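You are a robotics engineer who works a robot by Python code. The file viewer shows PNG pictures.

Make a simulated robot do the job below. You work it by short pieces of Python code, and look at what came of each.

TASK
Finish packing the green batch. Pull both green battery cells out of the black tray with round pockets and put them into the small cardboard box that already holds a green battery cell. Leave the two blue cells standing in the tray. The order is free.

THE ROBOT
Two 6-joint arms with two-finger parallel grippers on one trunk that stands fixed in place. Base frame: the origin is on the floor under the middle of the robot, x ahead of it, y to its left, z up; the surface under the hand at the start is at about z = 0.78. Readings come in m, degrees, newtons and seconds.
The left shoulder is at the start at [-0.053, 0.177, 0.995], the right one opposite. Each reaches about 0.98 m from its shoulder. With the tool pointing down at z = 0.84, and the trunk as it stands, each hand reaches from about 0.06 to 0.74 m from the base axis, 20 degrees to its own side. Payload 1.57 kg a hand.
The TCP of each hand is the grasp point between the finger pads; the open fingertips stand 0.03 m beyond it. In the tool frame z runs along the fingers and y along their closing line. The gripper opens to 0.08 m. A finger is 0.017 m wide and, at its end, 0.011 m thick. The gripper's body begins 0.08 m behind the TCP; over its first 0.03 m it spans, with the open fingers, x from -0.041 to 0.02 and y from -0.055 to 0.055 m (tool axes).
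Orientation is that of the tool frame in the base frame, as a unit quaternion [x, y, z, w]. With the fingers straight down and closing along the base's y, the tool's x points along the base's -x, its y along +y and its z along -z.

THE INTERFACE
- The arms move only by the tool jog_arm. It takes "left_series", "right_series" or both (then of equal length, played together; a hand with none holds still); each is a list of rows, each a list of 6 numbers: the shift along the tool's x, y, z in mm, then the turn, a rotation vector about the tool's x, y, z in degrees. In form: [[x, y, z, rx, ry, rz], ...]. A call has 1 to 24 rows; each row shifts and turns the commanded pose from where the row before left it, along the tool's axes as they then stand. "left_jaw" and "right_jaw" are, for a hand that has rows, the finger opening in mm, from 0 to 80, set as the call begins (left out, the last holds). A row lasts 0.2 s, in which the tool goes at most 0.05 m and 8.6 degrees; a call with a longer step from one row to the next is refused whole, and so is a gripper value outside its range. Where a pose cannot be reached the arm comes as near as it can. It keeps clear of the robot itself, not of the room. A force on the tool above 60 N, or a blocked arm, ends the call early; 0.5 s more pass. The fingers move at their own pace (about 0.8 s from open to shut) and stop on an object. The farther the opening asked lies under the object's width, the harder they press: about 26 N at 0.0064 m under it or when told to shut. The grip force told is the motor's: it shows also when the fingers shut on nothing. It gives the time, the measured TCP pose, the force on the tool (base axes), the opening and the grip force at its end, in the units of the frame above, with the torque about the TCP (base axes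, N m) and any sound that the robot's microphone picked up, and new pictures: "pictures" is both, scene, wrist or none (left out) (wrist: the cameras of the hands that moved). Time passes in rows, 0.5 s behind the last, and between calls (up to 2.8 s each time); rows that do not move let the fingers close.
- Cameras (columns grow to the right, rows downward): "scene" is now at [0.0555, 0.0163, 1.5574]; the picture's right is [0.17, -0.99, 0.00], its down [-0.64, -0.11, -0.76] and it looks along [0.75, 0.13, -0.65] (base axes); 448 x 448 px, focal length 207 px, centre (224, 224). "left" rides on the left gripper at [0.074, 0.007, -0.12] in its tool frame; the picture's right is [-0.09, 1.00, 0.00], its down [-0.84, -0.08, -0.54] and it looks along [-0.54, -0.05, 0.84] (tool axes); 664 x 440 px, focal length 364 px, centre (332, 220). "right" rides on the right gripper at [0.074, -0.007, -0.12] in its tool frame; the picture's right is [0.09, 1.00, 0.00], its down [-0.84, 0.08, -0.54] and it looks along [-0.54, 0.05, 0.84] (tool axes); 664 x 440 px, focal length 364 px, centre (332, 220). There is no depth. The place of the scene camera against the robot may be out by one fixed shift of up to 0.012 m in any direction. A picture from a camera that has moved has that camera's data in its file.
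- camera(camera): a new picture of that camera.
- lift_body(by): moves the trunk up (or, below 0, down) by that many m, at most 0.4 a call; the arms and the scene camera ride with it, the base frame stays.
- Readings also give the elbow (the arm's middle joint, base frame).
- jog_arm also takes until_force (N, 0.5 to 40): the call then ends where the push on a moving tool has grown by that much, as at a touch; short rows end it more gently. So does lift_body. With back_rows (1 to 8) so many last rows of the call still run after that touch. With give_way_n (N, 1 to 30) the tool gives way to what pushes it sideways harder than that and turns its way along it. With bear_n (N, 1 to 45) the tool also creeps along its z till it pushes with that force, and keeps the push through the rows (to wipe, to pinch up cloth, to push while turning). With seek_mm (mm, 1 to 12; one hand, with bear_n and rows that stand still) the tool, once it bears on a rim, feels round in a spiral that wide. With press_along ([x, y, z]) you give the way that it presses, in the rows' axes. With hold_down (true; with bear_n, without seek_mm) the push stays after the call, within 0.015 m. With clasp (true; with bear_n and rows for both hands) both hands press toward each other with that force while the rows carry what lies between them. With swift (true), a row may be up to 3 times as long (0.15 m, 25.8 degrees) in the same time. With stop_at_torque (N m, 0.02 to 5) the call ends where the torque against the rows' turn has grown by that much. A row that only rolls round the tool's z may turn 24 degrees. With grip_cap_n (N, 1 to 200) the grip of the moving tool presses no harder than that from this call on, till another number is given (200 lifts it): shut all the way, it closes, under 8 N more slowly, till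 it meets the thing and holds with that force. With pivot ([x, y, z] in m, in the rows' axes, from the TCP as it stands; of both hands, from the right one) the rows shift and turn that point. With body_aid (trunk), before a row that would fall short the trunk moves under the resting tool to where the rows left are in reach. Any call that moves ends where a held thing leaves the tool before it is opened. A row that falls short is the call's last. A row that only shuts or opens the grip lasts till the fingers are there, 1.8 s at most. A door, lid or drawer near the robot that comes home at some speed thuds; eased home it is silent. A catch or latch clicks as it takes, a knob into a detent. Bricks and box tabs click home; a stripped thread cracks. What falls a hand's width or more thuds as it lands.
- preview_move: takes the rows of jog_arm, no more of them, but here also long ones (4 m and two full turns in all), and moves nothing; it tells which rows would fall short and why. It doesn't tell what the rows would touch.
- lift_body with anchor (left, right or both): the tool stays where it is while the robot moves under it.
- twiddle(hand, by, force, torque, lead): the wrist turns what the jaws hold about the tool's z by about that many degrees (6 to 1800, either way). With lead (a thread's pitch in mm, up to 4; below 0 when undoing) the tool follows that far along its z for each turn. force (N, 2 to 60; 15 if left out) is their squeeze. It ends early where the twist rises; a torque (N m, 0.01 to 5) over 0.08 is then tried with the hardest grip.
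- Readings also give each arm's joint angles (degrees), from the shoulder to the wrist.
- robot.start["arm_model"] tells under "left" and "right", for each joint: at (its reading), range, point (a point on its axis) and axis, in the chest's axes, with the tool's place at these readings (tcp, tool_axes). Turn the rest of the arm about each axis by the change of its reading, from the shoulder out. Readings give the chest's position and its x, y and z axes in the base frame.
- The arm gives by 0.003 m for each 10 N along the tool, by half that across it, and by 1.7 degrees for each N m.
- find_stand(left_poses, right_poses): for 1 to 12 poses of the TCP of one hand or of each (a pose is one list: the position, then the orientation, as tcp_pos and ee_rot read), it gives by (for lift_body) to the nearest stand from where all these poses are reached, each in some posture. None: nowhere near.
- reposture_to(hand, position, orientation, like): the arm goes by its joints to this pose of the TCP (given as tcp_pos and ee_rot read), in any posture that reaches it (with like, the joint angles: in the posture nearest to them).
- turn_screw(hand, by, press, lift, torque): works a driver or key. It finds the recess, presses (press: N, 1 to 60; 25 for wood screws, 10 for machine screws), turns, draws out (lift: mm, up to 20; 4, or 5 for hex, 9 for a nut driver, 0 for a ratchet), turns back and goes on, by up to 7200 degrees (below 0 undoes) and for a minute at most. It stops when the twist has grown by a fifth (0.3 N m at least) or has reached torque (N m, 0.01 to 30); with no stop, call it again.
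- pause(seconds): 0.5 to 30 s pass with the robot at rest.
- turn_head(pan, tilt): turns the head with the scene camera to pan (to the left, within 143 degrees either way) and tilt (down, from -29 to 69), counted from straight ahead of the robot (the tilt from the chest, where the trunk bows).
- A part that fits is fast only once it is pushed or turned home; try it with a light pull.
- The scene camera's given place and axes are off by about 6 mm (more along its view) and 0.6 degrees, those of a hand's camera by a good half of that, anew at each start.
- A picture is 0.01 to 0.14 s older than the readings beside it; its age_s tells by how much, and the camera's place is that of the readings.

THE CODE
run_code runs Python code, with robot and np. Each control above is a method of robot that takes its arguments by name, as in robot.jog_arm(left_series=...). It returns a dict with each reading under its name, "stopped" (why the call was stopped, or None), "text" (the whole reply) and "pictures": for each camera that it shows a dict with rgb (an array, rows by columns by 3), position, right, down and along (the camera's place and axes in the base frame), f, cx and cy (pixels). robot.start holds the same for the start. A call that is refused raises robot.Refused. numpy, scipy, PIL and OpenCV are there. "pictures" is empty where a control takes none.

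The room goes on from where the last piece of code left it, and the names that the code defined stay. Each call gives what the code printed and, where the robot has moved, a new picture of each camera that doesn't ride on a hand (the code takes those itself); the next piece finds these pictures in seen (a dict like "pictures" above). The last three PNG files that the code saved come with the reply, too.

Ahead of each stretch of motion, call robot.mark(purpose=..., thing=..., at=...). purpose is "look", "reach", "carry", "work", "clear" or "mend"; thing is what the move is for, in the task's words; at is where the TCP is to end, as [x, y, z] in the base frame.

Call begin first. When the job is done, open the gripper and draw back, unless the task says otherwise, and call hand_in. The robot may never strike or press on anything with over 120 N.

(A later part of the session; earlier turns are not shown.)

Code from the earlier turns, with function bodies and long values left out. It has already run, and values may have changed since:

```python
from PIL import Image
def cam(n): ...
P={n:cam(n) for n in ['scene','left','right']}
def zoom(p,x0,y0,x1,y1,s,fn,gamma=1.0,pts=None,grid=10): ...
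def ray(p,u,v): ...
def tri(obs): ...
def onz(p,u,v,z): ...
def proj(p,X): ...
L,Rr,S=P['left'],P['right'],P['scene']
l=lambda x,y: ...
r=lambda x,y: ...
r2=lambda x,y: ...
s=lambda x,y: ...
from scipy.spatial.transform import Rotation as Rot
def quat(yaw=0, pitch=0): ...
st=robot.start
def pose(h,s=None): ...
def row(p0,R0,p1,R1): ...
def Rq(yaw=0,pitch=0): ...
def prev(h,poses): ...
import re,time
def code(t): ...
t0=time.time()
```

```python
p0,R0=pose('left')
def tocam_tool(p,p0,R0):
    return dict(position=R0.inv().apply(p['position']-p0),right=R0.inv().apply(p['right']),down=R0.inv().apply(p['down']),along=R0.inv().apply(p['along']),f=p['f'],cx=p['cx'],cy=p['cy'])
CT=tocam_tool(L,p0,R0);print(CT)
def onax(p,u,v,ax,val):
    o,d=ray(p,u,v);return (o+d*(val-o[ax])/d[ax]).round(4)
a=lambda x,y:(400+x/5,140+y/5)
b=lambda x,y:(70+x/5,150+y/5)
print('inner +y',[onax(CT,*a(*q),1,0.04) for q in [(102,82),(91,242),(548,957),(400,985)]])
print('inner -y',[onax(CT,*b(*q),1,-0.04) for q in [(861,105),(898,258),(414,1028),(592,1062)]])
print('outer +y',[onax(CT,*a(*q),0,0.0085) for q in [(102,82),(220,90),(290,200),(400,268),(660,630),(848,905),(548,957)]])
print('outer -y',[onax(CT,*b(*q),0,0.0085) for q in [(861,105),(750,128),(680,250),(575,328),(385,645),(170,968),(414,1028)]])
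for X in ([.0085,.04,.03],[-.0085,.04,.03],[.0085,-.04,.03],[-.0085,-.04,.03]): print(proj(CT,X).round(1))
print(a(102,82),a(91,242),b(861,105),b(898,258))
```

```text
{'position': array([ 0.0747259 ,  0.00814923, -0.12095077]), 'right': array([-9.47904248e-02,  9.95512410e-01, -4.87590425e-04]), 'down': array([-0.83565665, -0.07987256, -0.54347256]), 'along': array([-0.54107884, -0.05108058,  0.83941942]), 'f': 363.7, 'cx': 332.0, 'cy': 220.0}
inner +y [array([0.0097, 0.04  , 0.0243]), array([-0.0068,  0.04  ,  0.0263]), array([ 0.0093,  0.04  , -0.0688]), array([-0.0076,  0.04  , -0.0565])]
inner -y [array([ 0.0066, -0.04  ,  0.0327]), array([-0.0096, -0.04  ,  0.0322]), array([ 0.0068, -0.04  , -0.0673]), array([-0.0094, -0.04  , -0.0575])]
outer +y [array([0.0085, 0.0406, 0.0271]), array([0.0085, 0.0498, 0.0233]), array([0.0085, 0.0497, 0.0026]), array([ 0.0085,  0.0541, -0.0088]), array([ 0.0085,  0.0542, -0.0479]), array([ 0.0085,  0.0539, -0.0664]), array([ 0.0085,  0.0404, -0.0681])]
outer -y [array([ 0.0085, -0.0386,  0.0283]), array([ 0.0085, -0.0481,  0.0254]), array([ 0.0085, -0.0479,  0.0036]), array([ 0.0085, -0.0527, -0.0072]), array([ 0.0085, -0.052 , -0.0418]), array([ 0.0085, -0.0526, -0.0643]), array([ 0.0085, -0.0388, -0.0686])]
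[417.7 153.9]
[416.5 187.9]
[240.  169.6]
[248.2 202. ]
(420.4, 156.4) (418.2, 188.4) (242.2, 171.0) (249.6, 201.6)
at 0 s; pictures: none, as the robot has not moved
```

```python
robot.mark(purpose='reach',thing='green battery cell',at=[0.617,0.116,0.841])
st=robot.lift_body(by=0.05,anchor='both')
print(st['text'])
for z in (0.84,0.94):
  for pitch in (25,30,35,40):
    print(z,pitch,[ (x,code(prev('left',[([x,0.045,z],Rq(0,pitch))])['text'])) for x in (0.81,0.82,0.83,0.84,0.85,0.86,0.87)])
```

```text
time_s: 1.5
left_tcp_pos: [0.4156, 0.2667, 1.0829]
left_ee_rot: [-0.001, 1.0, 0.0, -0.001]
left_force: [-1.5, 0.5, 0.1]
left_wrist_torque: [-0.01, 0.02, 0.01]
left_width: 0.0801
left_gripper_force: 0.1
left_joint angles: [12.3, 2.7, 0.0, 100.9, 0.8, 86.3, -12.3]
left_elbow: [0.0199, 0.1808, 1.3894]
right_tcp_pos: [0.5164, -0.0848, 1.1472]
right_ee_rot: [0.0, 1.0, 0.0, 0.0]
right_force: [0.3, -0.3, 0.3]
right_wrist_torque: [-0.01, 0.0, 0.01]
right_width: 0.08
right_gripper_force: 0.1
right_joint angles: [-10.2, 18.0, 0.0, 84.8, -0.7, 86.2, 10.2]
right_elbow: [0.1075, -0.1589, 1.3665]
trunk travel left (down, up): [-0.327, 0.0]
chest position: [-0.0493, -0.0002, 1.0501]
chest axes: [[0.9978, 0.0, -0.0669], [0.0, 1.0, 0.0], [0.0669, 0.0, 0.9978]]
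head pan, tilt: [9.5, 40.6]
0.84 25 [(0.81, 'ok'), (0.82, 'ok'), (0.83, 'X/0.011'), (0.84, 'X/0.025'), (0.85, 'X/0.038'), (0.86, 'X/0.053'), (0.87, 'X/0.068')]
0.84 30 [(0.81, 'ok'), (0.82, 'ok'), (0.83, 'ok'), (0.84, 'ok'), (0.85, 'X/0.016'), (0.86, 'X/0.03'), (0.87, 'X/0.045')]
0.84 35 [(0.81, 'ok'), (0.82, 'ok'), (0.83, 'ok'), (0.84, 'ok'), (0.85, 'ok'), (0.86, 'X/0.01'), (0.87, 'X/0.023')]
0.84 40 [(0.81, 'ok'), (0.82, 'ok'), (0.83, 'ok'), (0.84, 'ok'), (0.85, 'ok'), (0.86, 'ok'), (0.87, 'X/0.005')]
0.94 25 [(0.81, 'ok'), (0.82, 'X/0.008'), (0.83, 'X/0.023'), (0.84, 'X/0.037'), (0.85, 'X/0.052'), (0.86, 'X/0.065'), (0.87, 'X/0.079')]
0.94 30 [(0.81, 'ok'), (0.82, 'ok'), (0.83, 'ok'), (0.84, 'X/0.01'), (0.85, 'X/0.025'), (0.86, 'X/0.04'), (0.87, 'X/0.055')]
0.94 35 [(0.81, 'ok'), (0.82, 'ok'), (0.83, 'ok'), (0.84, 'ok'), (0.85, 'ok'), (0.86, 'X/0.013'), (0.87, 'X/0.03')]
0.94 40 [(0.81, 'ok'), (0.82, 'ok'), (0.83, 'ok'), (0.84, 'ok'), (0.85, 'ok'), (0.86, 'ok'), (0.87, 'X/0.005')]
at 2 s; pictures: scene
```

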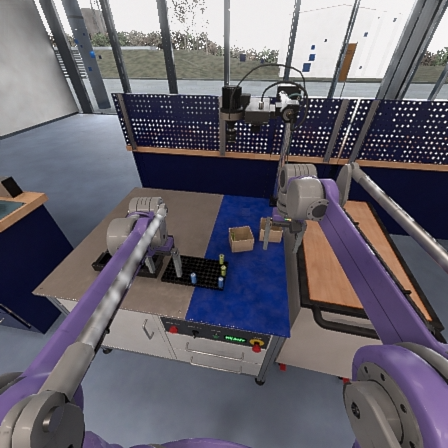

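```python
from scipy.spatial.transform import Slerp
from math import comb
def ease(n):
    t=np.arange(1,n+1)/n
    return (1-np.cos(np.pi*t))/2
def bez(C,t):
    C=np.array(C,float);n=len(C)-1
    return sum(comb(n,i)*(1-t)**(n-i)*t**i*C[i] for i in range(n+1))
def rows_for(h,poses):
    p,R=pose(h);rows=[]
    for p1,R1 in poses:
        rows.append(row(p,R,p1,R1));p,R=np.array(p1,float),R1
    return rows
def curve(h,ctrl,R1,n):
    p,R=pose(h);sl=Slerp([0,1],Rot.concatenate([R,R1]))
    ts=np.linspace(0,1,400);pts=np.array([bez([p]+list(ctrl),t) for t in ts])
    d=np.r_[0,np.cumsum(np.linalg.norm(np.diff(pts,axis=0),axis=1))]
    return [(bez([p]+list(ctrl),np.interp(e*d[-1],d,ts)),sl(min(e,1))) for e in ease(n)]
def show(h='left'):
    print('stopped',st['stopped'],'t',st['time_s'])
    for k in ('tcp_pos','ee_rot','force','wrist_torque','width','gripper_force','joint angles'): print(k,st[h+'_'+k])
    print('chest',st['chest position'])
    for k in st:
        if 'sound' in k or 'heard' in k or 'mic' in k: print(k,st[k])
def go(h,poses,jaw=None,**kw):
    global st
    rows=rows_for(h,poses)
    args={h+'_series':rows}
    if jaw is not None: args[h+'_jaw']=jaw
    st=robot.jog_arm(**args,**kw);return st
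RG=Rq(0,35);zt=RG.apply([0,0,1])
G1=np.array([0.6253,0.1156,0.842])
grasp=G1+[0,0,-0.011]-0.016*zt
pre=grasp-0.06*zt
ps=curve('left',[pre-0.09*zt,pre],RG,12)
rows=rows_for('left',ps);print(np.linalg.norm(np.array(rows)[:,:3],axis=1).round(1),robot.preview_move(left_series=rows)['text'])
robot.mark(purpose='reach',thing='green battery cell',at=[float(v) for v in grasp])
go('left',ps,jaw=42);print(st['text']);print(pre)
L1=cam('left');st1=st
Image.fromarray(L1['rgb']).resize((1328,880),Image.LANCZOS).save('l.png')
R1c=cam('right')
Image.fromarray(R1c['rgb']).resize((1328,880),Image.LANCZOS).save('r.png')
```

```text
[ 5.1 15.  23.8 31.  36.1 38.8 38.8 36.1 31.  23.8 15.   5.1] every row is in reach
time_s: 4.3
left_tcp_pos: [0.5841, 0.1169, 0.8928]
left_ee_rot: [0.002, 0.953, -0.001, 0.302]
left_force: [0.3, 0.0, -0.1]
left_wrist_torque: [0.01, -0.02, 0.0]
left_width: 0.0418
left_gripper_force: 0.1
left_joint angles: [-7.2, 29.8, 0.0, 139.4, -5.7, 51.4, 9.1]
left_elbow: [0.1719, 0.1545, 1.3317]
right_tcp_pos: [0.5184, -0.0844, 1.1471]
right_ee_rot: [0.0, 1.0, 0.0, 0.0]
right_force: [0.3, -0.2, -0.1]
right_wrist_torque: [0.0, 0.01, -0.02]
right_width: 0.08
right_gripper_force: 0.1
right_joint angles: [-10.2, 18.1, 0.0, 84.7, -0.7, 86.2, 10.2]
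right_elbow: [0.1075, -0.1589, 1.3665]
left joints allow a turn about the tool's z of: [180.0, -160.0]
trunk travel left (down, up): [-0.327, 0.0]
chest position: [-0.0486, -0.0, 1.05]
chest axes: [[0.9977, 0.0, -0.0676], [0.0, 1.0, 0.0001], [0.0676, -0.0001, 0.9977]]
head pan, tilt: [9.5, 40.6]
[0.58170819 0.1156     0.89325556]
at 4 s; pictures: scene, l.png, r.png
```

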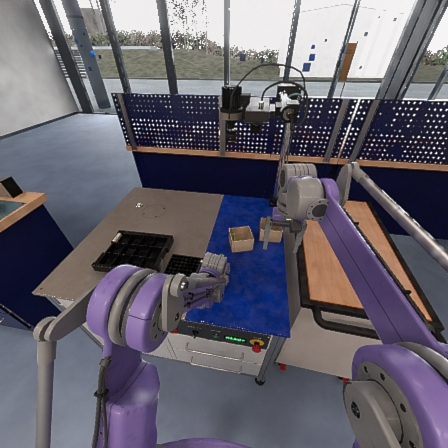

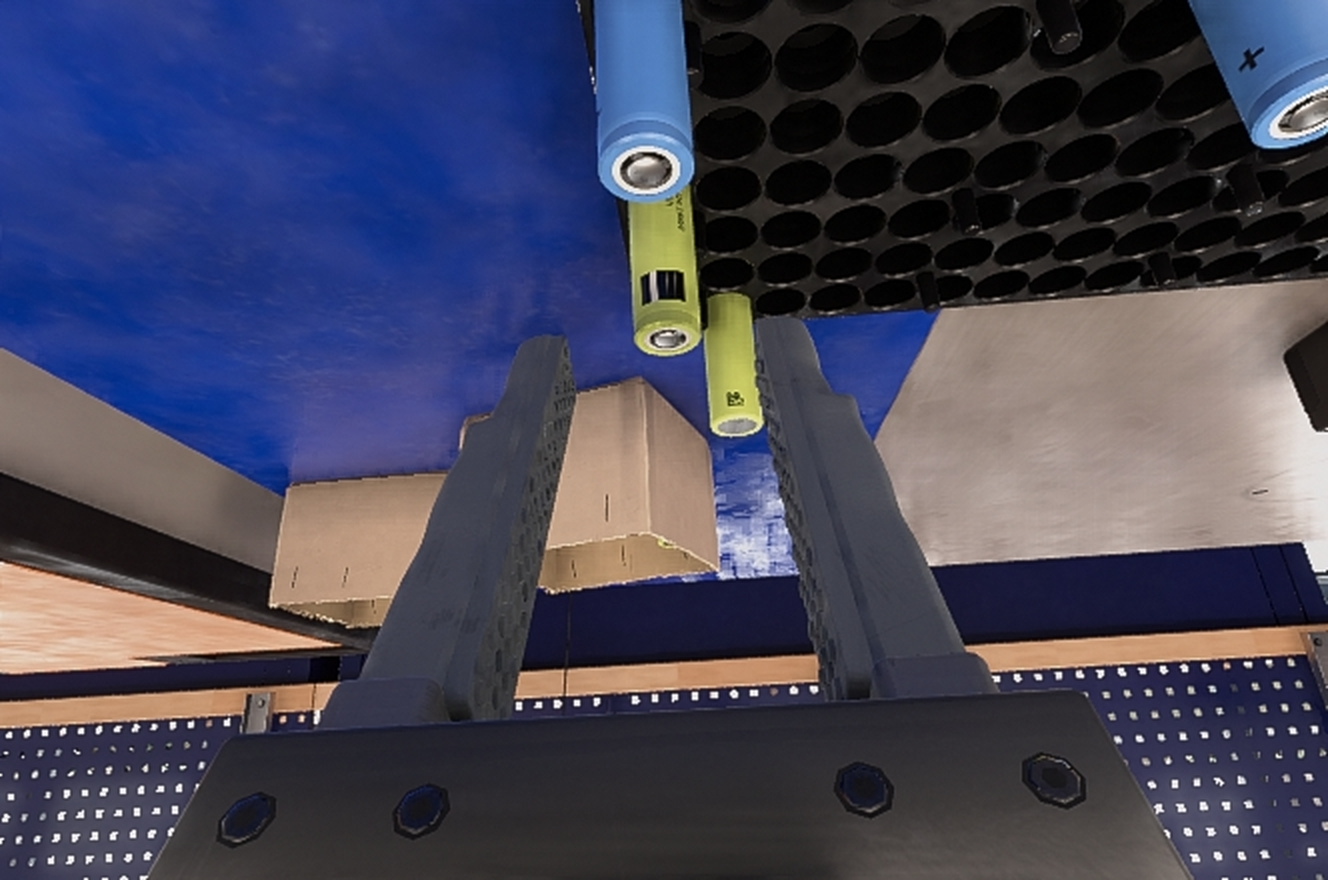

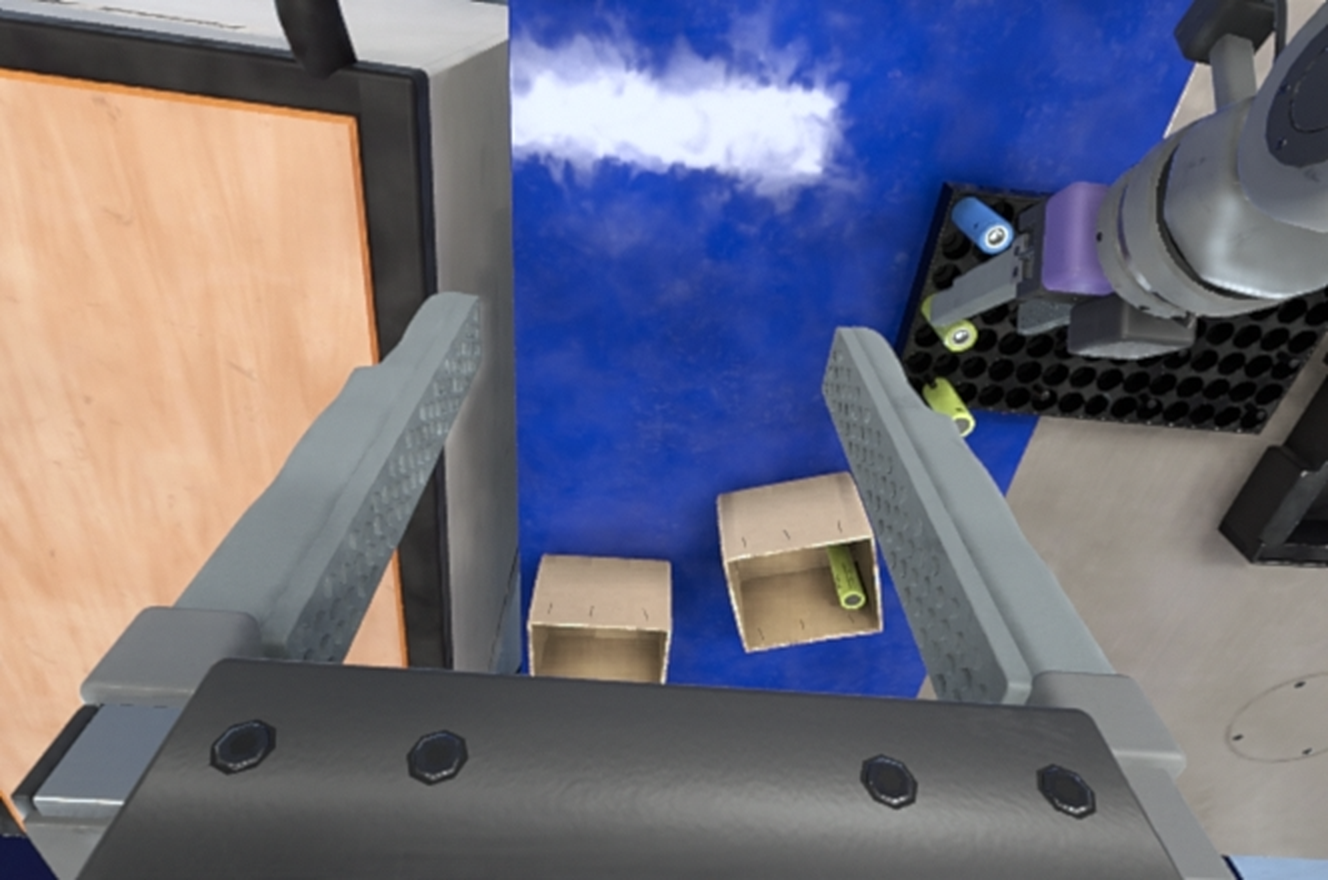

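```python
zoom(L1,260,50,420,230,6,'a.png',0.8)
zoom(L1,220,175,380,305,7,'b.png',0.8)
print({k:v for k,v in L1.items() if k!='rgb'});print({k:v for k,v in R1c.items() if k!='rgb'})
```

```text
{'position': array([0.4538, 0.1229, 0.95  ]), 'right': array([0.0786, 0.9954, 0.0549]), 'down': array([ 0.3725, -0.0804,  0.9245]), 'along': array([ 0.9247, -0.0521, -0.3772]), 'f': 363.7, 'cx': 332.0, 'cy': 220.0, 'age_s': 0.047}
{'position': array([ 0.445 , -0.0925,  1.2675]), 'right': array([-0.0903,  0.9959,  0.001 ]), 'down': array([0.837 , 0.0753, 0.5421]), 'along': array([ 0.5398,  0.0498, -0.8403]), 'f': 363.7, 'cx': 332.0, 'cy': 220.0, 'age_s': 0.024}
at 4 s; pictures: a.png, b.png
```

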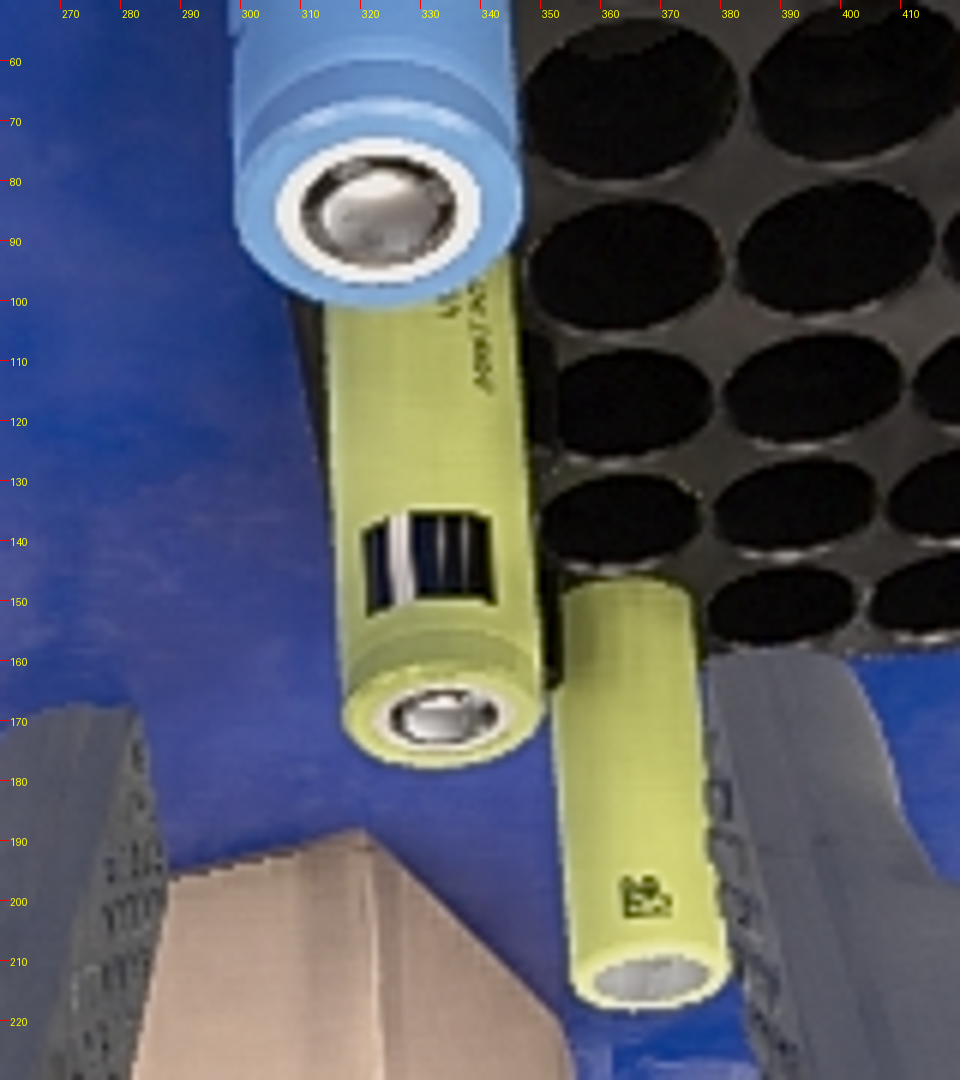

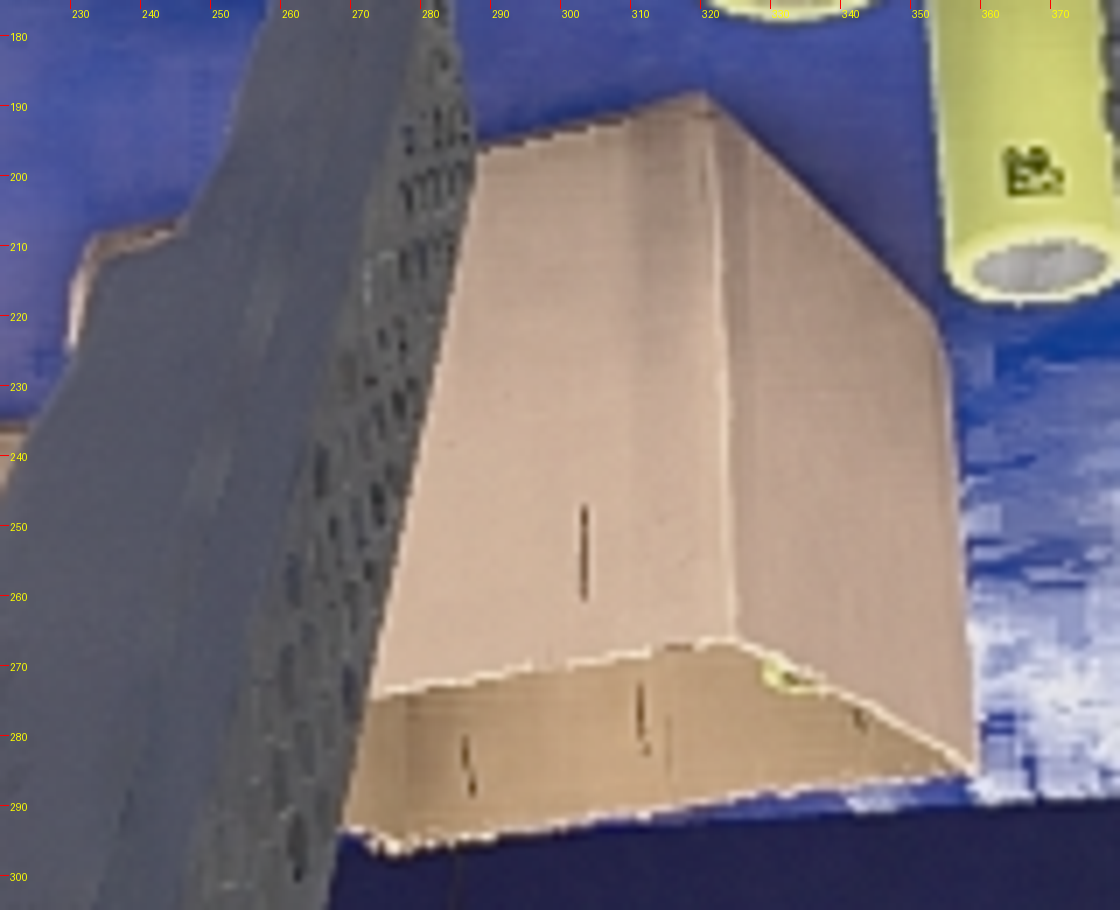

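```python
from scipy.optimize import least_squares
A=lambda x,y:(L1,260+x/6,50+y/6)
B=lambda x,y:(L1,220+x/7,175+y/7)
lb=lambda x,y:(L,180+x/10,300+y/10)
OBS={
'G1':[l(203,716),r(283,617),A(444,716)],
'G2':[l(378,969),r(279,926),A(652,978)],
'Bc':[r(406,266),A(379,211)],
'Bm':[l(835,366),r(1110,340),(L1,1309/2,112/2)],
'pin1':[l(677,322),r(805,315),(L1,1066/2,42/2)],
'pin2':[l(722,612),r(665,630),(L1,970/2,228/2)],
'pk1':[l(731,231),r(841,238)],
'pk3':[l(510,793),r(286,815),A(782,605)],
'pk42':[l(377,637),A(630,403)],
'pk52':[l(398,717),r(230,715),A(620,522)],
'pk53':[l(498,712),r(328,724),A(795,504)],
'pk33':[l(460,541),r(400,531),A(835,248)],
'botNL':[lb(690,97),r2(635,125),B(703,92)],
'botNR':[r2(110,220),B(92,237)],
'botFL':[lb(972,447),B(942,322)],
'NL':[lb(580,512),r2(732,383),B(737,640)],
'FL':[r2(768,765),B(975,770)],
'FR':[r2(225,848),B(395,851)],
'packed':[r2(651,638),B(818,675)],
}
for k,o in OBS.items(): print(k,tri(o), tri([q for q in o if q[0] is not Rr]) if sum(q[0] is not Rr for q in o)>1 else '')
LEFTS=[L,L1]
def corr(p,d):
    M=np.array([p['right'],p['down'],p['along']]).T
    M2=M@Rot.from_rotvec(d[3:6]).as_matrix()
    q=dict(p);q['position']=p['position']+M@d[:3];q['right'],q['down'],q['along']=M2.T;return q
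CT1=tocam_tool(L1,*pose('left',st1));print(CT1)
CTm={k:(np.array(CT[k])+np.array(CT1[k]))/2 for k in CT}
def isleft(p): return any(p is q for q in LEFTS)
def fit():
    names=list(OBS)
    x0=np.r_[np.zeros(12),np.concatenate([tri(OBS[k])[0] for k in names])]
    def res(x):
        out=[x[0:3]/0.002,x[3:6]/0.004,x[6:9]/0.002,x[9:12]/0.004]
        for i,k in enumerate(names):
            X=x[12+3*i:15+3*i]
            for p,u,v in OBS[k]:
                out.append((proj(corr(p,x[:6] if isleft(p) else x[6:12]),X)-[u,v])/0.6)
        return np.concatenate(out)
    so=least_squares(res,x0,loss='soft_l1')
    return so,{k:so.x[12+3*i:15+3*i] for i,k in enumerate(names)}
so,X=fit();print(so.x[:12].round(4),np.sqrt(np.mean(so.fun[12:]**2))*0.6)
for k in X: print(k,X[k].round(4))
```

```text
G1 (array([0.6237, 0.1155, 0.8473]), [0.0027, 0.004, 0.0038]) (array([0.6214, 0.1178, 0.8512]), [0.0023, 0.0023])
G2 (array([0.6868, 0.1347, 0.8484]), [0.0022, 0.004, 0.0033]) (array([0.6848, 0.1367, 0.8516]), [0.0017, 0.0017])
Bc (array([0.5582, 0.114 , 0.8507]), [0.0036, 0.0036]) 
Bm (array([0.5605, 0.2377, 0.8486]), [0.0024, 0.0034, 0.0039]) (array([0.5616, 0.239 , 0.8495]), [0.0027, 0.0027])
pin1 (array([0.5705, 0.2075, 0.8134]), [0.0024, 0.0035, 0.0042]) (array([0.5711, 0.2086, 0.8151]), [0.0029, 0.0029])
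pin2 (array([0.6336, 0.2065, 0.8138]), [0.0023, 0.0036, 0.0033]) (array([0.6347, 0.2077, 0.8149]), [0.0022, 0.0022])
pk1 (array([0.5603, 0.2184, 0.7936]), [0.0016, 0.0016]) 
pk3 (array([0.6879, 0.1544, 0.7989]), [0.0015, 0.0043, 0.004]) (array([0.6834, 0.1564, 0.8046]), [0.0013, 0.0013])
pk42 (array([0.6408, 0.1377, 0.8052]), [0.0015, 0.0015]) (array([0.6408, 0.1377, 0.8052]), [0.0015, 0.0015])
pk52 (array([0.6658, 0.1348, 0.7993]), [0.0021, 0.0039, 0.004]) (array([0.6618, 0.1371, 0.8049]), [0.002, 0.002])
pk53 (array([0.666 , 0.1554, 0.7992]), [0.002, 0.0037, 0.0036]) (array([0.6638, 0.157 , 0.8032]), [0.0019, 0.0019])
pk33 (array([0.6234, 0.156 , 0.7992]), [0.002, 0.0038, 0.0039]) (array([0.6213, 0.1576, 0.8036]), [0.0022, 0.0022])
botNL (array([0.7793, 0.0941, 0.7783]), [0.0021, 0.0037, 0.0031]) (array([0.7761, 0.0964, 0.7823]), [0.0016, 0.0016])
botNR (array([ 0.8145, -0.0102,  0.7771]), [0.004, 0.004]) 
botFL (array([0.8627, 0.1283, 0.7858]), [0.0016, 0.0016]) (array([0.8627, 0.1283, 0.7858]), [0.0016, 0.0016])
NL (array([0.7783, 0.0945, 0.8602]), [0.0015, 0.0036, 0.003]) (array([0.7741, 0.097 , 0.8637]), [0.0009, 0.0009])
FL (array([0.8735, 0.1245, 0.8612]), [0.0023, 0.0023]) 
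FR (array([0.9079, 0.0196, 0.8611]), [0.0024, 0.0024]) 
packed (array([0.8548, 0.0998, 0.8475]), [0.003, 0.003]) 
{'position': array([ 0.0735922 ,  0.00538425, -0.12182417]), 'right': array([-0.09267837,  0.995699  , -0.0027122 ]), 'down': array([-0.83723543, -0.07939895, -0.5409744 ]), 'along': array([-0.53884014, -0.04775019,  0.84109189]), 'f': 363.7, 'cx': 332.0, 'cy': 220.0}
[-0.0013 -0.0006 -0.0061 -0.0051 -0.0002 -0.0007  0.001   0.0019 -0.0024
 -0.0036  0.0042  0.0012] 0.2938310694454739
G1 [0.6225 0.1149 0.8516]
G2 [0.6865 0.1346 0.8525]
Bc [0.5583 0.1154 0.8512]
Bm [0.5595 0.2384 0.8518]
pin1 [0.5696 0.2077 0.8171]
pin2 [0.6333 0.2068 0.8169]
pk1 [0.559  0.218  0.8022]
pk3 [0.6873 0.155  0.8029]
pk42 [0.6421 0.1359 0.8044]
pk52 [0.665  0.135  0.8035]
pk53 [0.6654 0.1556 0.803 ]
pk33 [0.6225 0.1562 0.8029]
botNL [0.7781 0.0938 0.7832]
botNR [ 0.8132 -0.0094  0.7816]
botFL [0.8686 0.1261 0.7862]
NL [0.7776 0.0943 0.8651]
FL [0.8744 0.1255 0.8651]
FR [0.9066 0.0199 0.8661]
packed [0.8554 0.1008 0.8515]
at 4 s; pictures: none, as the robot has not moved
```

```python
o=robot.camera(camera='left');print(o['text'][:600])
CN=dict(position=np.array([0.074,0.007,-0.12]),f=363.7,cx=332.,cy=220.)
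M=np.array([CTm['right'],CTm['down'],CTm['along']]).T;U,_,V=np.linalg.svd(M);M=U@V
CN['right'],CN['down'],CN['along']=M.T;print(M.T.round(4))
FING=[((1,0.04,0),a(102,82)),((-1,0.04,0),a(91,242)),((1,-0.04,0),b(861,105)),((-1,-0.04,0),b(898,258)),((1,0.04,1),a(548,957)),((1,-0.04,1),b(414,1028))]
def proj2(p,X,df,k1):
    d=np.array(X)-p['position'];z=d@p['along'];n=np.array([d@p['right'],d@p['down']])/z
    return np.array([p['cx'],p['cy']])+p['f']*(1+df)*n*(1+k1*(n@n))
def fit2(sf=0.01,sk=0.02):
    names=list(OBS);nl=len(LEFTS);o=12+4+2+6*nl
    x0=np.r_[np.zeros(16),0.03,-0.068,np.zeros(6*nl),np.concatenate([tri(OBS[k])[0] for k in names])]
    def cp(x,p):
        if isleft(p):
            i=[q is p for q in LEFTS].index(True)
            return corr(corr(p,x[18+6*i:24+6*i]),x[:6]),x[12],x[13]
        return corr(p,x[6:12]),x[14],x[15]
    def res(x):
        out=[x[0:3]/0.002,x[3:6]/0.004,x[6:9]/0.0025,x[9:12]/0.005,x[12:16]/np.array([sf,sk,sf,sk]),[(x[16]-0.03)/0.002],x[18:o]/np.tile([.001]*3+[.002]*3,nl)]
        for (sx,y,iz),uv in FING:
            out.append((proj2(corr(CN,x[:6]),[sx*0.0085,y,x[16+iz]],x[12],x[13])-uv)/(0.8+iz))
        for i,k in enumerate(names):
            Xp=x[o+3*i:o+3+3*i]
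            for p,u,v in OBS[k]:
                q,df,k1=cp(x,p)
                out.append((proj2(q,Xp,df,k1)-[u,v])/0.5)
        return np.concatenate(out)
    so=least_squares(res,x0,loss='soft_l1',f_scale=2)
    return so,{k:so.x[o+3*i:o+3+3*i] for i,k in enumerate(names)}
for sf,sk in ((1e-5,1e-5),(0.01,0.03)):
    so,X=fit2(sf,sk);print('cost',so.cost);print(so.x[:6].round(4),so.x[6:12].round(4),so.x[12:18].round(4),so.x[18:30].round(4))
    for k in ('G1','G2','Bc','pin2','pk3','botNL','NL','FL','FR','packed'): print(k,X[k].round(4))
```

```text
taken
[[-0.0937  0.9956 -0.0016]
 [-0.8365 -0.0796 -0.5422]
 [-0.54   -0.0495  0.8402]]
cost 21.62215521882104
[-0.0001 -0.0006 -0.002  -0.0033  0.0004 -0.0022] [ 0.0017  0.0026 -0.0006 -0.0048  0.003   0.0005] [ 0.     -0.     -0.      0.      0.0293 -0.0683] [-0.0002  0.0011  0.0002 -0.0008 -0.0001  0.0007 -0.0002 -0.0012 -0.0008
  0.0001  0.0004 -0.0008]
G1 [0.6254 0.1161 0.8488]
G2 [0.6894 0.1359 0.8496]
Bc [0.5607 0.1164 0.8488]
pin2 [0.6359 0.2081 0.8139]
pk3 [0.6904 0.1563 0.7996]
botNL [0.7818 0.095  0.7797]
NL [0.7811 0.0956 0.8621]
FL [0.8792 0.1272 0.8617]
FR [0.9118 0.0211 0.8627]
packed [0.86   0.1023 0.848 ]
cost 21.187189938697777
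[-0.     -0.0006 -0.0017 -0.0033  0.0002 -0.0021] [ 0.0017  0.0027 -0.0008 -0.0041  0.0026  0.0008] [-0.001  -0.008  -0.002   0.0006  0.0293 -0.0683] [-0.0002  0.001   0.0002 -0.0007 -0.0001  0.0004 -0.0001 -0.0011 -0.0008
 -0.0001  0.0004 -0.0006]
G1 [0.6249 0.1161 0.8492]
G2 [0.6889 0.1359 0.8499]
Bc [0.5602 0.1164 0.8494]
pin2 [0.6355 0.208  0.8143]
pk3 [0.6898 0.1562 0.8001]
botNL [0.7814 0.0949 0.7801]
NL [0.7808 0.0955 0.8623]
FL [0.8791 0.1271 0.8618]
FR [0.9118 0.0209 0.8628]
packed [0.8598 0.1022 0.8481]
at 4 s; pictures: none, as the robot has not moved
```

```python
CMD={'left':(np.array([0.583,0.1162,0.8928]),RG)}
def meas(h,s=None):
    s=s or st
    return np.array(s[h+'_tcp_pos'],float),Rot.from_quat(s[h+'_ee_rot'])
def pose(h,s=None):
    return CMD[h] if (s is None and h in CMD) else meas(h,s)
def go(h,poses,jaw=None,**kw):
    global st
    args={h+'_series':rows_for(h,poses)}
    if jaw is not None: args[h+'_jaw']=jaw
    st=robot.jog_arm(**args,**kw)
    CMD[h]=(np.array(poses[-1][0],float),poses[-1][1]) if not st['stopped'] else meas(h)
    print('meas-cmd mm',((meas(h)[0]-poses[-1][0])*1000).round(1),(poses[-1][1].inv()*meas(h)[1]).as_rotvec(degrees=True).round(2))
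    return st
G1=np.array([0.625,0.1161,0.849]);G2=np.array([0.689,0.1359,0.849])
grasp=G1+[0,0,-0.012]-0.016*zt
robot.mark(purpose='reach',thing='green battery cell',at=[float(v) for v in grasp])
go('left',curve('left',[grasp],RG,5));show()
L2=cam('left')
go('left',[(grasp,RG)],jaw=0,grip_cap_n=20);show()
L3=cam('left');R3=cam('right')
Image.fromarray(L2['rgb']).resize((1328,880),Image.LANCZOS).save('a.png')
Image.fromarray(L3['rgb']).resize((1328,880),Image.LANCZOS).save('b.png')
zoom(R3,420,60,620,230,6,'r.png',0.7)
```

```text
meas-cmd mm [0.9 0.2 0.2] [ 0.18 -0.17  0.18]
stopped None t 5.7
tcp_pos [0.6167, 0.1163, 0.8503]
ee_rot [0.002, 0.953, -0.001, 0.302]
force [-0.6, 0.2, -0.1]
wrist_torque [0.0, -0.01, -0.02]
width 0.0418
gripper_force 0.0
joint angles [-6.7, 39.1, 0.0, 141.8, -5.3, 51.3, 8.4]
chest [-0.0486, 0.0001, 1.05]
meas-cmd mm [0.8 0.2 0.1] [ 0.18 -0.17  0.18]
stopped None t 7.2
tcp_pos [0.6166, 0.1163, 0.8502]
ee_rot [0.002, 0.953, -0.001, 0.302]
force [0.3, -0.3, -0.5]
wrist_torque [-0.01, 0.04, -0.01]
width 0.0172
gripper_force 17.8
joint angles [-6.7, 39.1, 0.0, 141.9, -5.3, 51.4, 8.4]
chest [-0.0486, 0.0001, 1.05]
at 7 s; pictures: scene, a.png, b.png, r.png
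```

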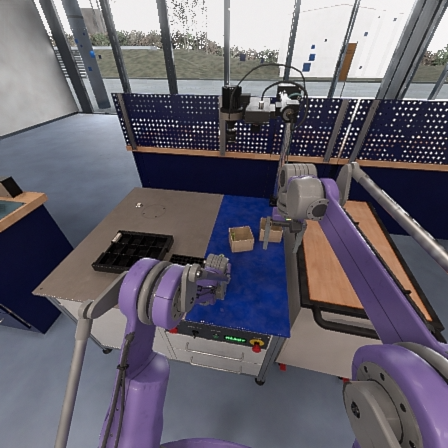

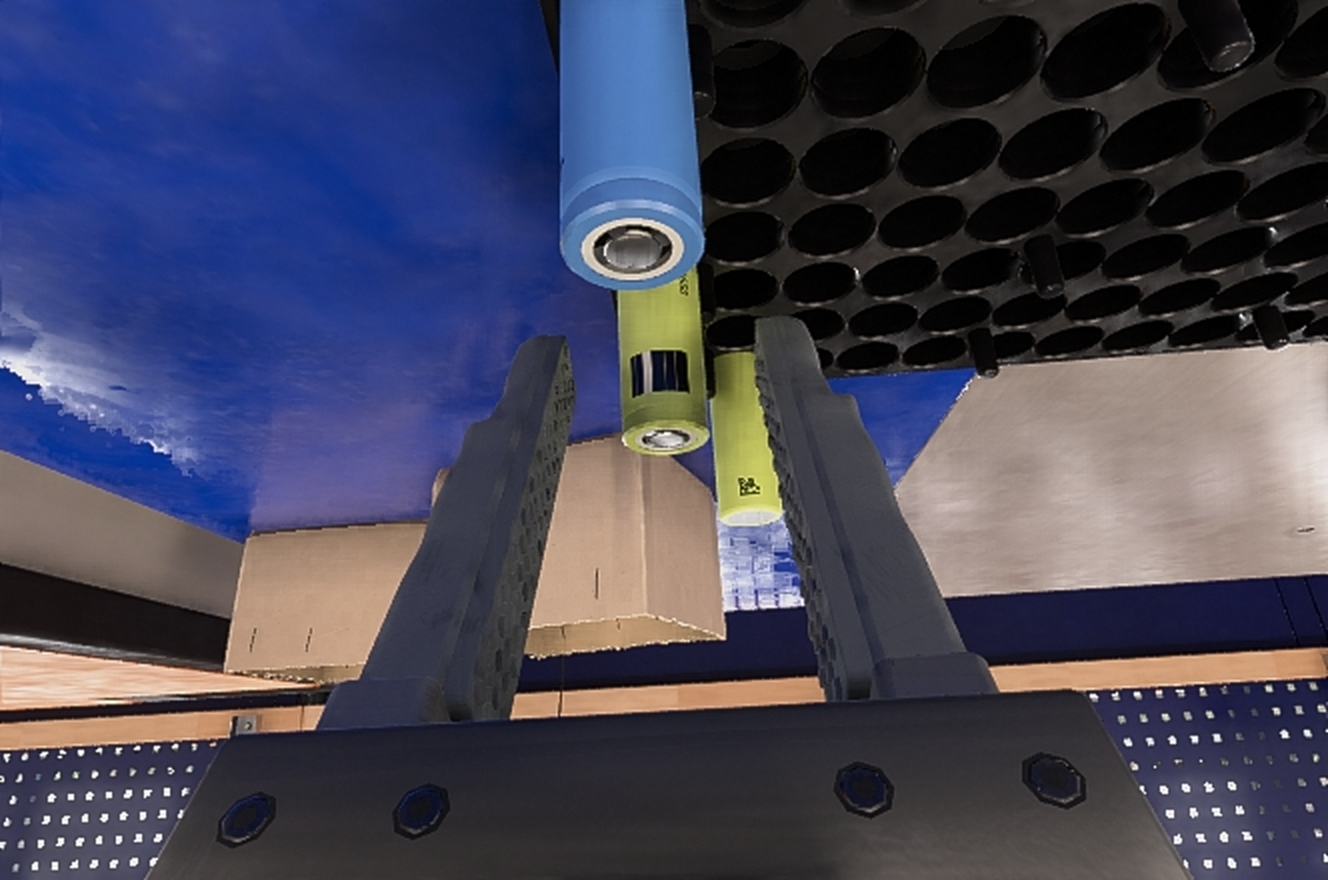

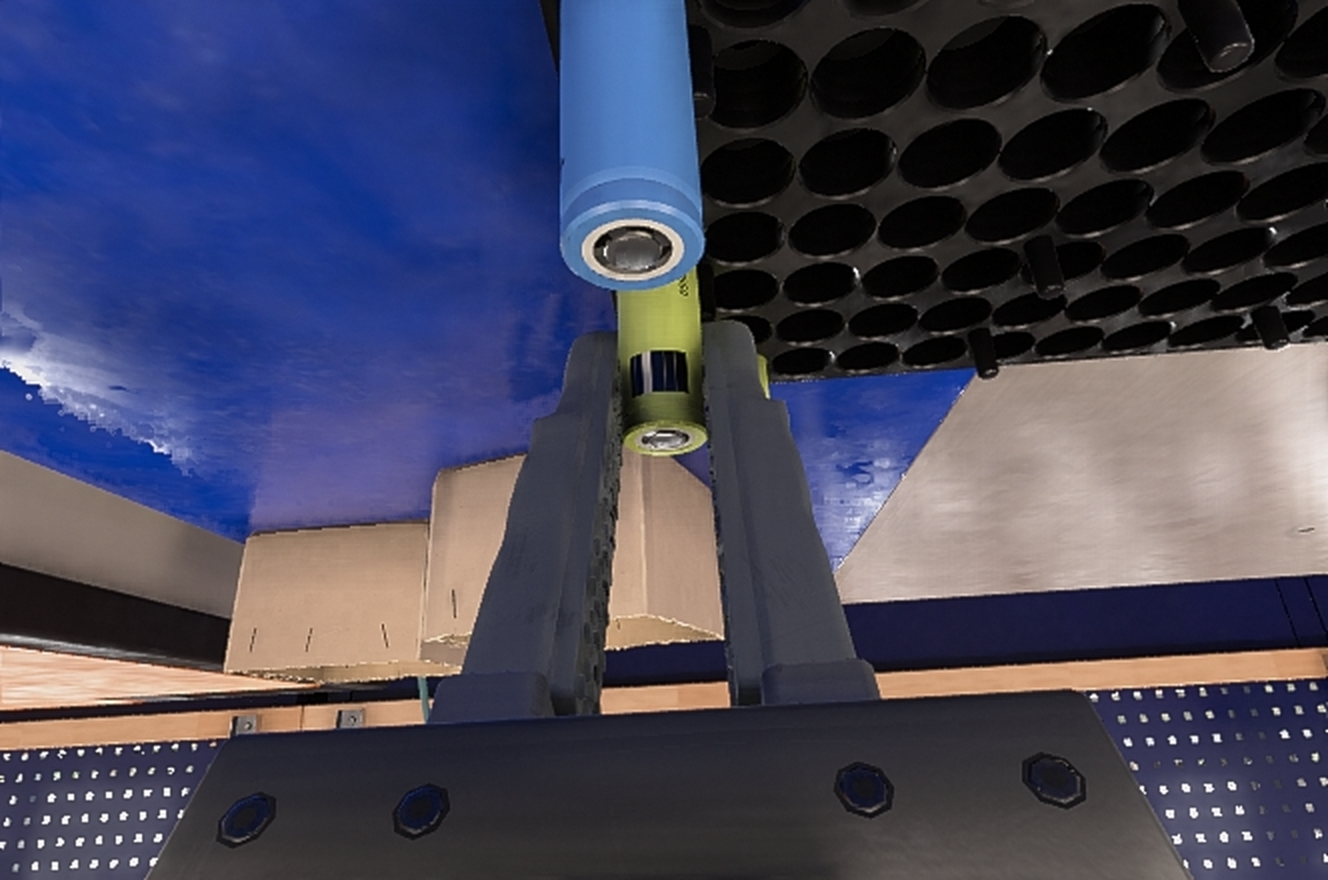

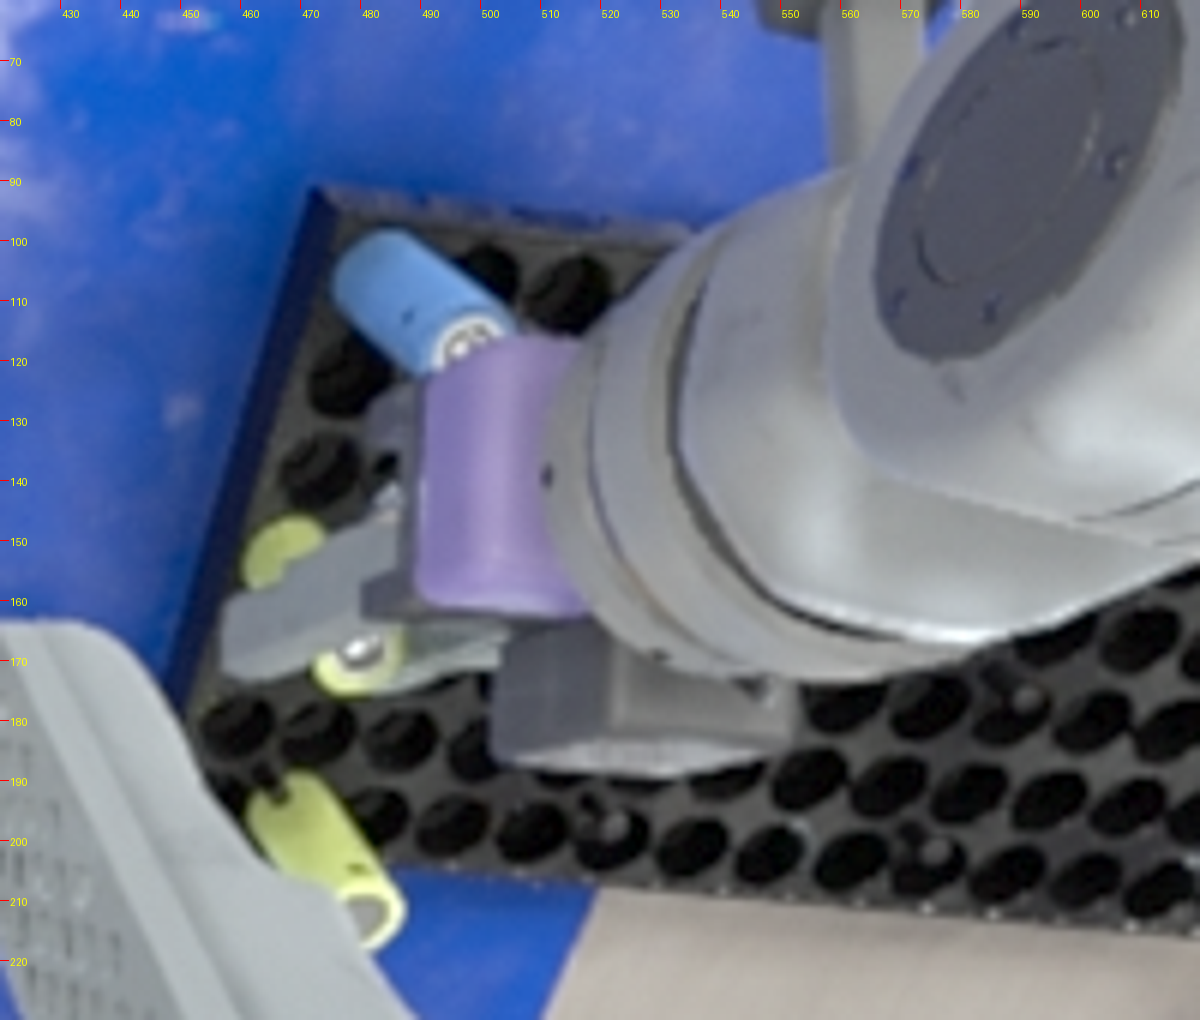

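```python
up=grasp+[0,0,0.024]
robot.mark(purpose='work',thing='green battery cell',at=[float(v) for v in up])
go('left',curve('left',[up],RG,5),until_force=6);show()
L4=cam('left');R4=cam('right')
Image.fromarray(L4['rgb']).resize((1328,880),Image.LANCZOS).save('a.png')
zoom(R4,420,60,620,230,6,'r.png',0.7)
```

```text
meas-cmd mm [ 1.4 -0.6 -1.1] [ 0.18 -0.17  0.18]
stopped None t 8.7
tcp_pos [0.6172, 0.1155, 0.873]
ee_rot [0.002, 0.953, -0.001, 0.302]
force [0.5, 0.1, 0.3]
wrist_torque [0.02, -0.04, 0.0]
width 0.0172
gripper_force 17.8
joint angles [-6.8, 35.7, 0.0, 138.4, -5.4, 51.4, 8.6]
chest [-0.0486, 0.0001, 1.05]
at 9 s; pictures: scene, a.png, r.png
```

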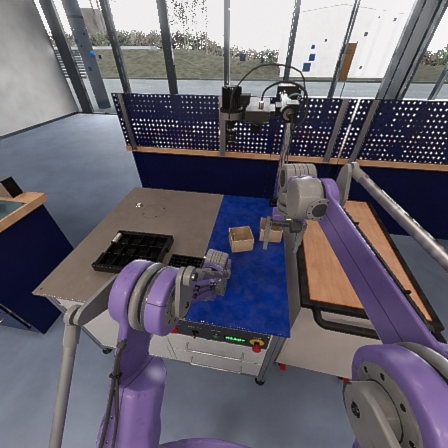

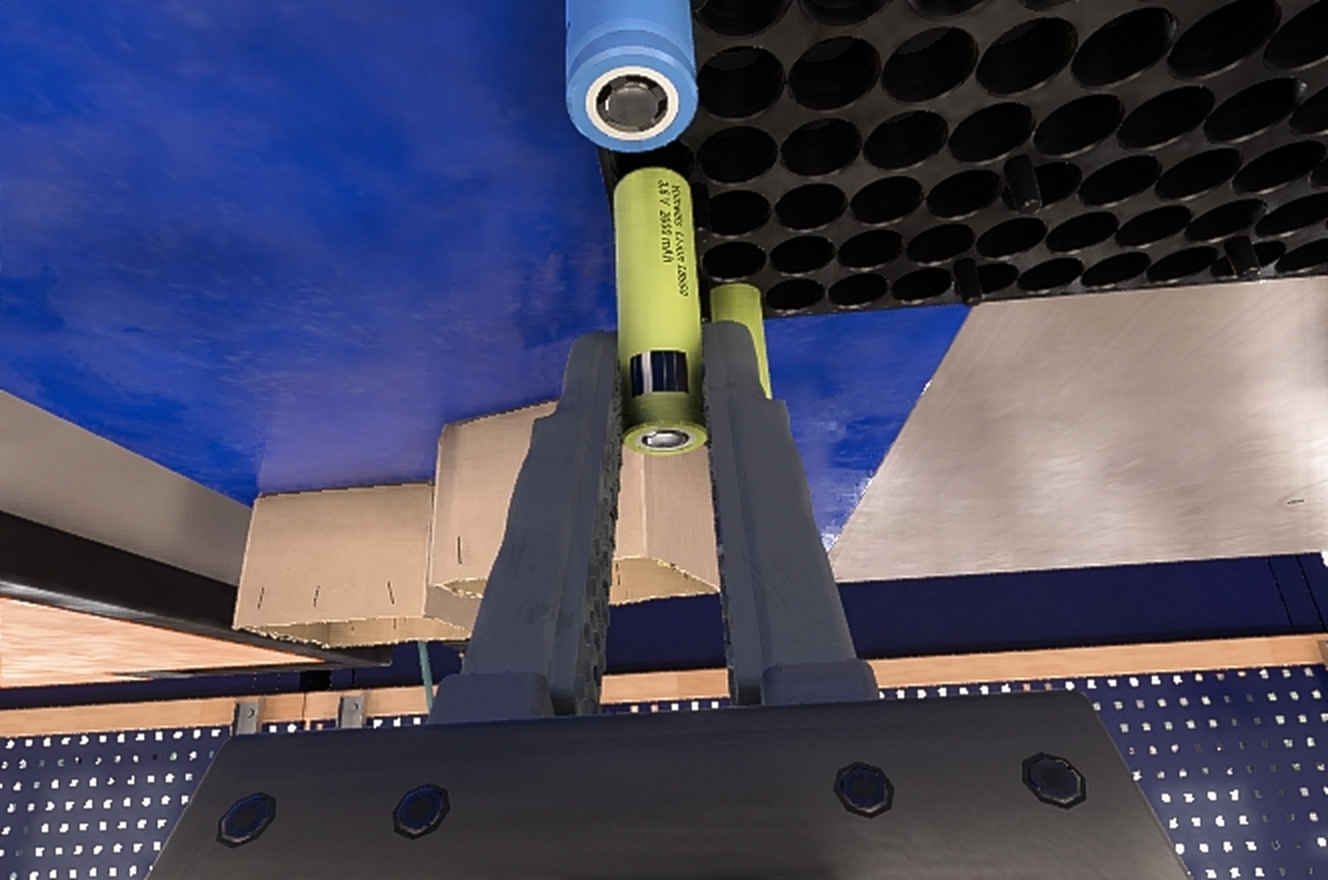

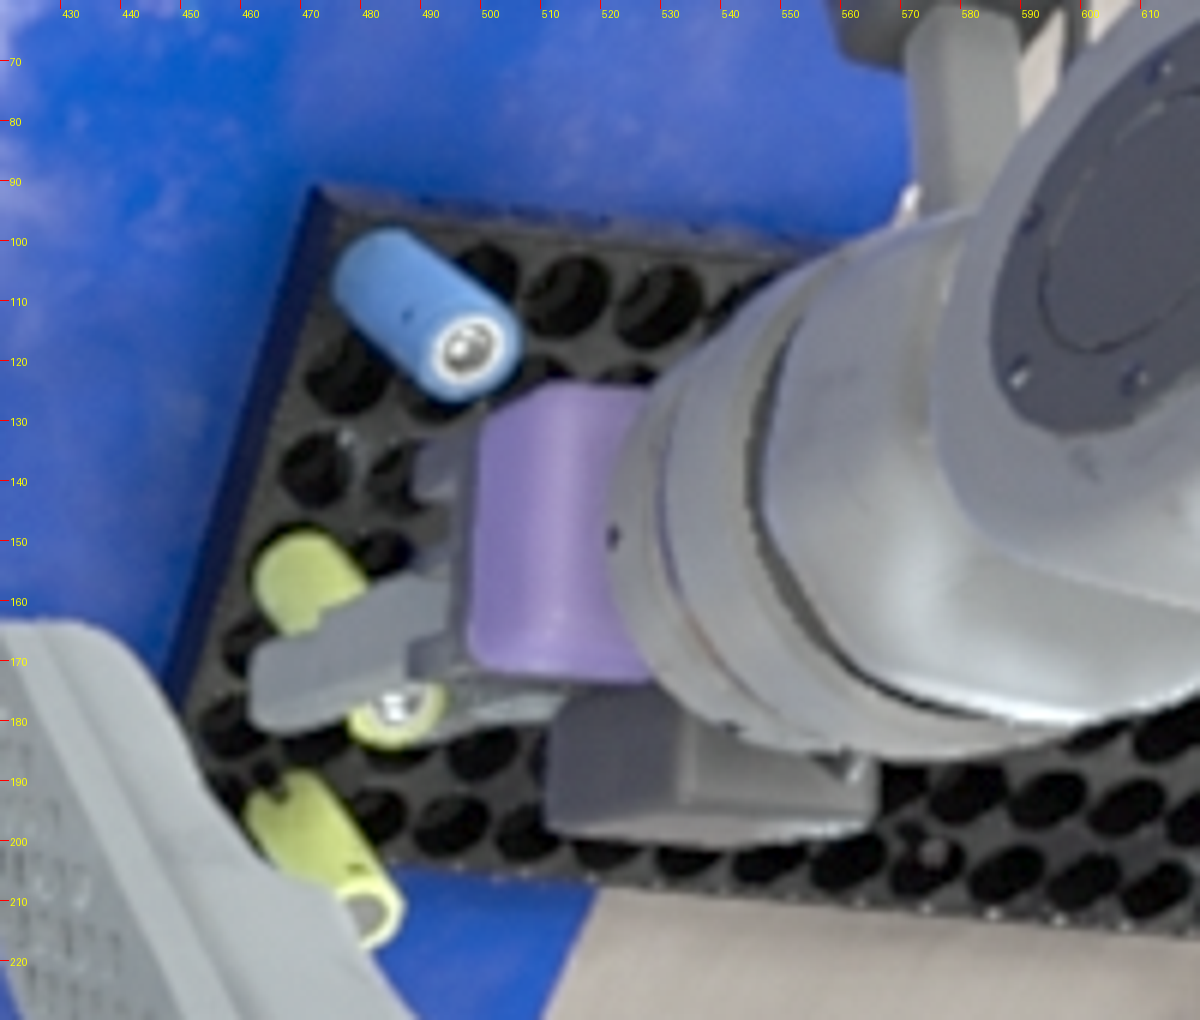

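```python
NL=np.array([0.781,0.0955,0]);ub=np.array([0.952,0.306,0]);vb=np.array([0.306,-0.952,0])
def tcp_for(u,v,ztop,R):
    return NL+u*ub+v*vb+[0,0,ztop-0.012]-0.016*R.apply([0,0,1])
RP1=Rq(8,35)
over1=tcp_for(0.05,0.076,0.942,RP1);print(over1)
ps=curve('left',[up+[0,0,0.07],up+[0.0,0,0.11],[0.75,0.07,0.975],over1],RP1,12)
for p_,R_ in ps: print((p_+0.016*R_.apply([0,0,1])-[0,0,0.053]).round(3))
pv=robot.preview_move(left_series=rows_for('left',ps+[(tcp_for(0.05,0.076,0.843,RP1),RP1)]))['text'];print(pv)
if 'every row' in pv:
    robot.mark(purpose='carry',thing='green battery cell',at=[float(v) for v in tcp_for(0.05,0.076,0.847,RP1)])
    go('left',ps);show()
    L5=cam('left');R5=cam('right')
    Image.fromarray(L5['rgb']).resize((1328,880),Image.LANCZOS).save('a.png')
    zoom(R5,330,200,500,350,7,'r.png',0.8)
```

```text
[0.84276809 0.03717078 0.94310643]
[0.625 0.116 0.813]
[0.625 0.116 0.828]
[0.628 0.115 0.853]
[0.642 0.111 0.88 ]
[0.673 0.1   0.896]
[0.71  0.087 0.901]
[0.747 0.075 0.9  ]
[0.782 0.063 0.895]
[0.811 0.053 0.889]
[0.833 0.045 0.883]
[0.847 0.04  0.879]
[0.852 0.038 0.877]
every row is in reach
meas-cmd mm [-0.7 -1.   1.5] [-0.09 -0.03  0.09]
stopped None t 11.5
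tcp_pos [0.8421, 0.0362, 0.9446]
ee_rot [-0.066, 0.951, 0.022, 0.3]
force [0.6, -0.1, -1.1]
wrist_torque [-0.02, 0.03, 0.02]
width 0.0172
gripper_force 18.1
joint angles [-12.2, 74.7, 0.0, 83.6, -15.2, 53.8, 25.3]
chest [-0.0485, 0.0001, 1.05]
at 12 s; pictures: scene, a.png, r.png
```

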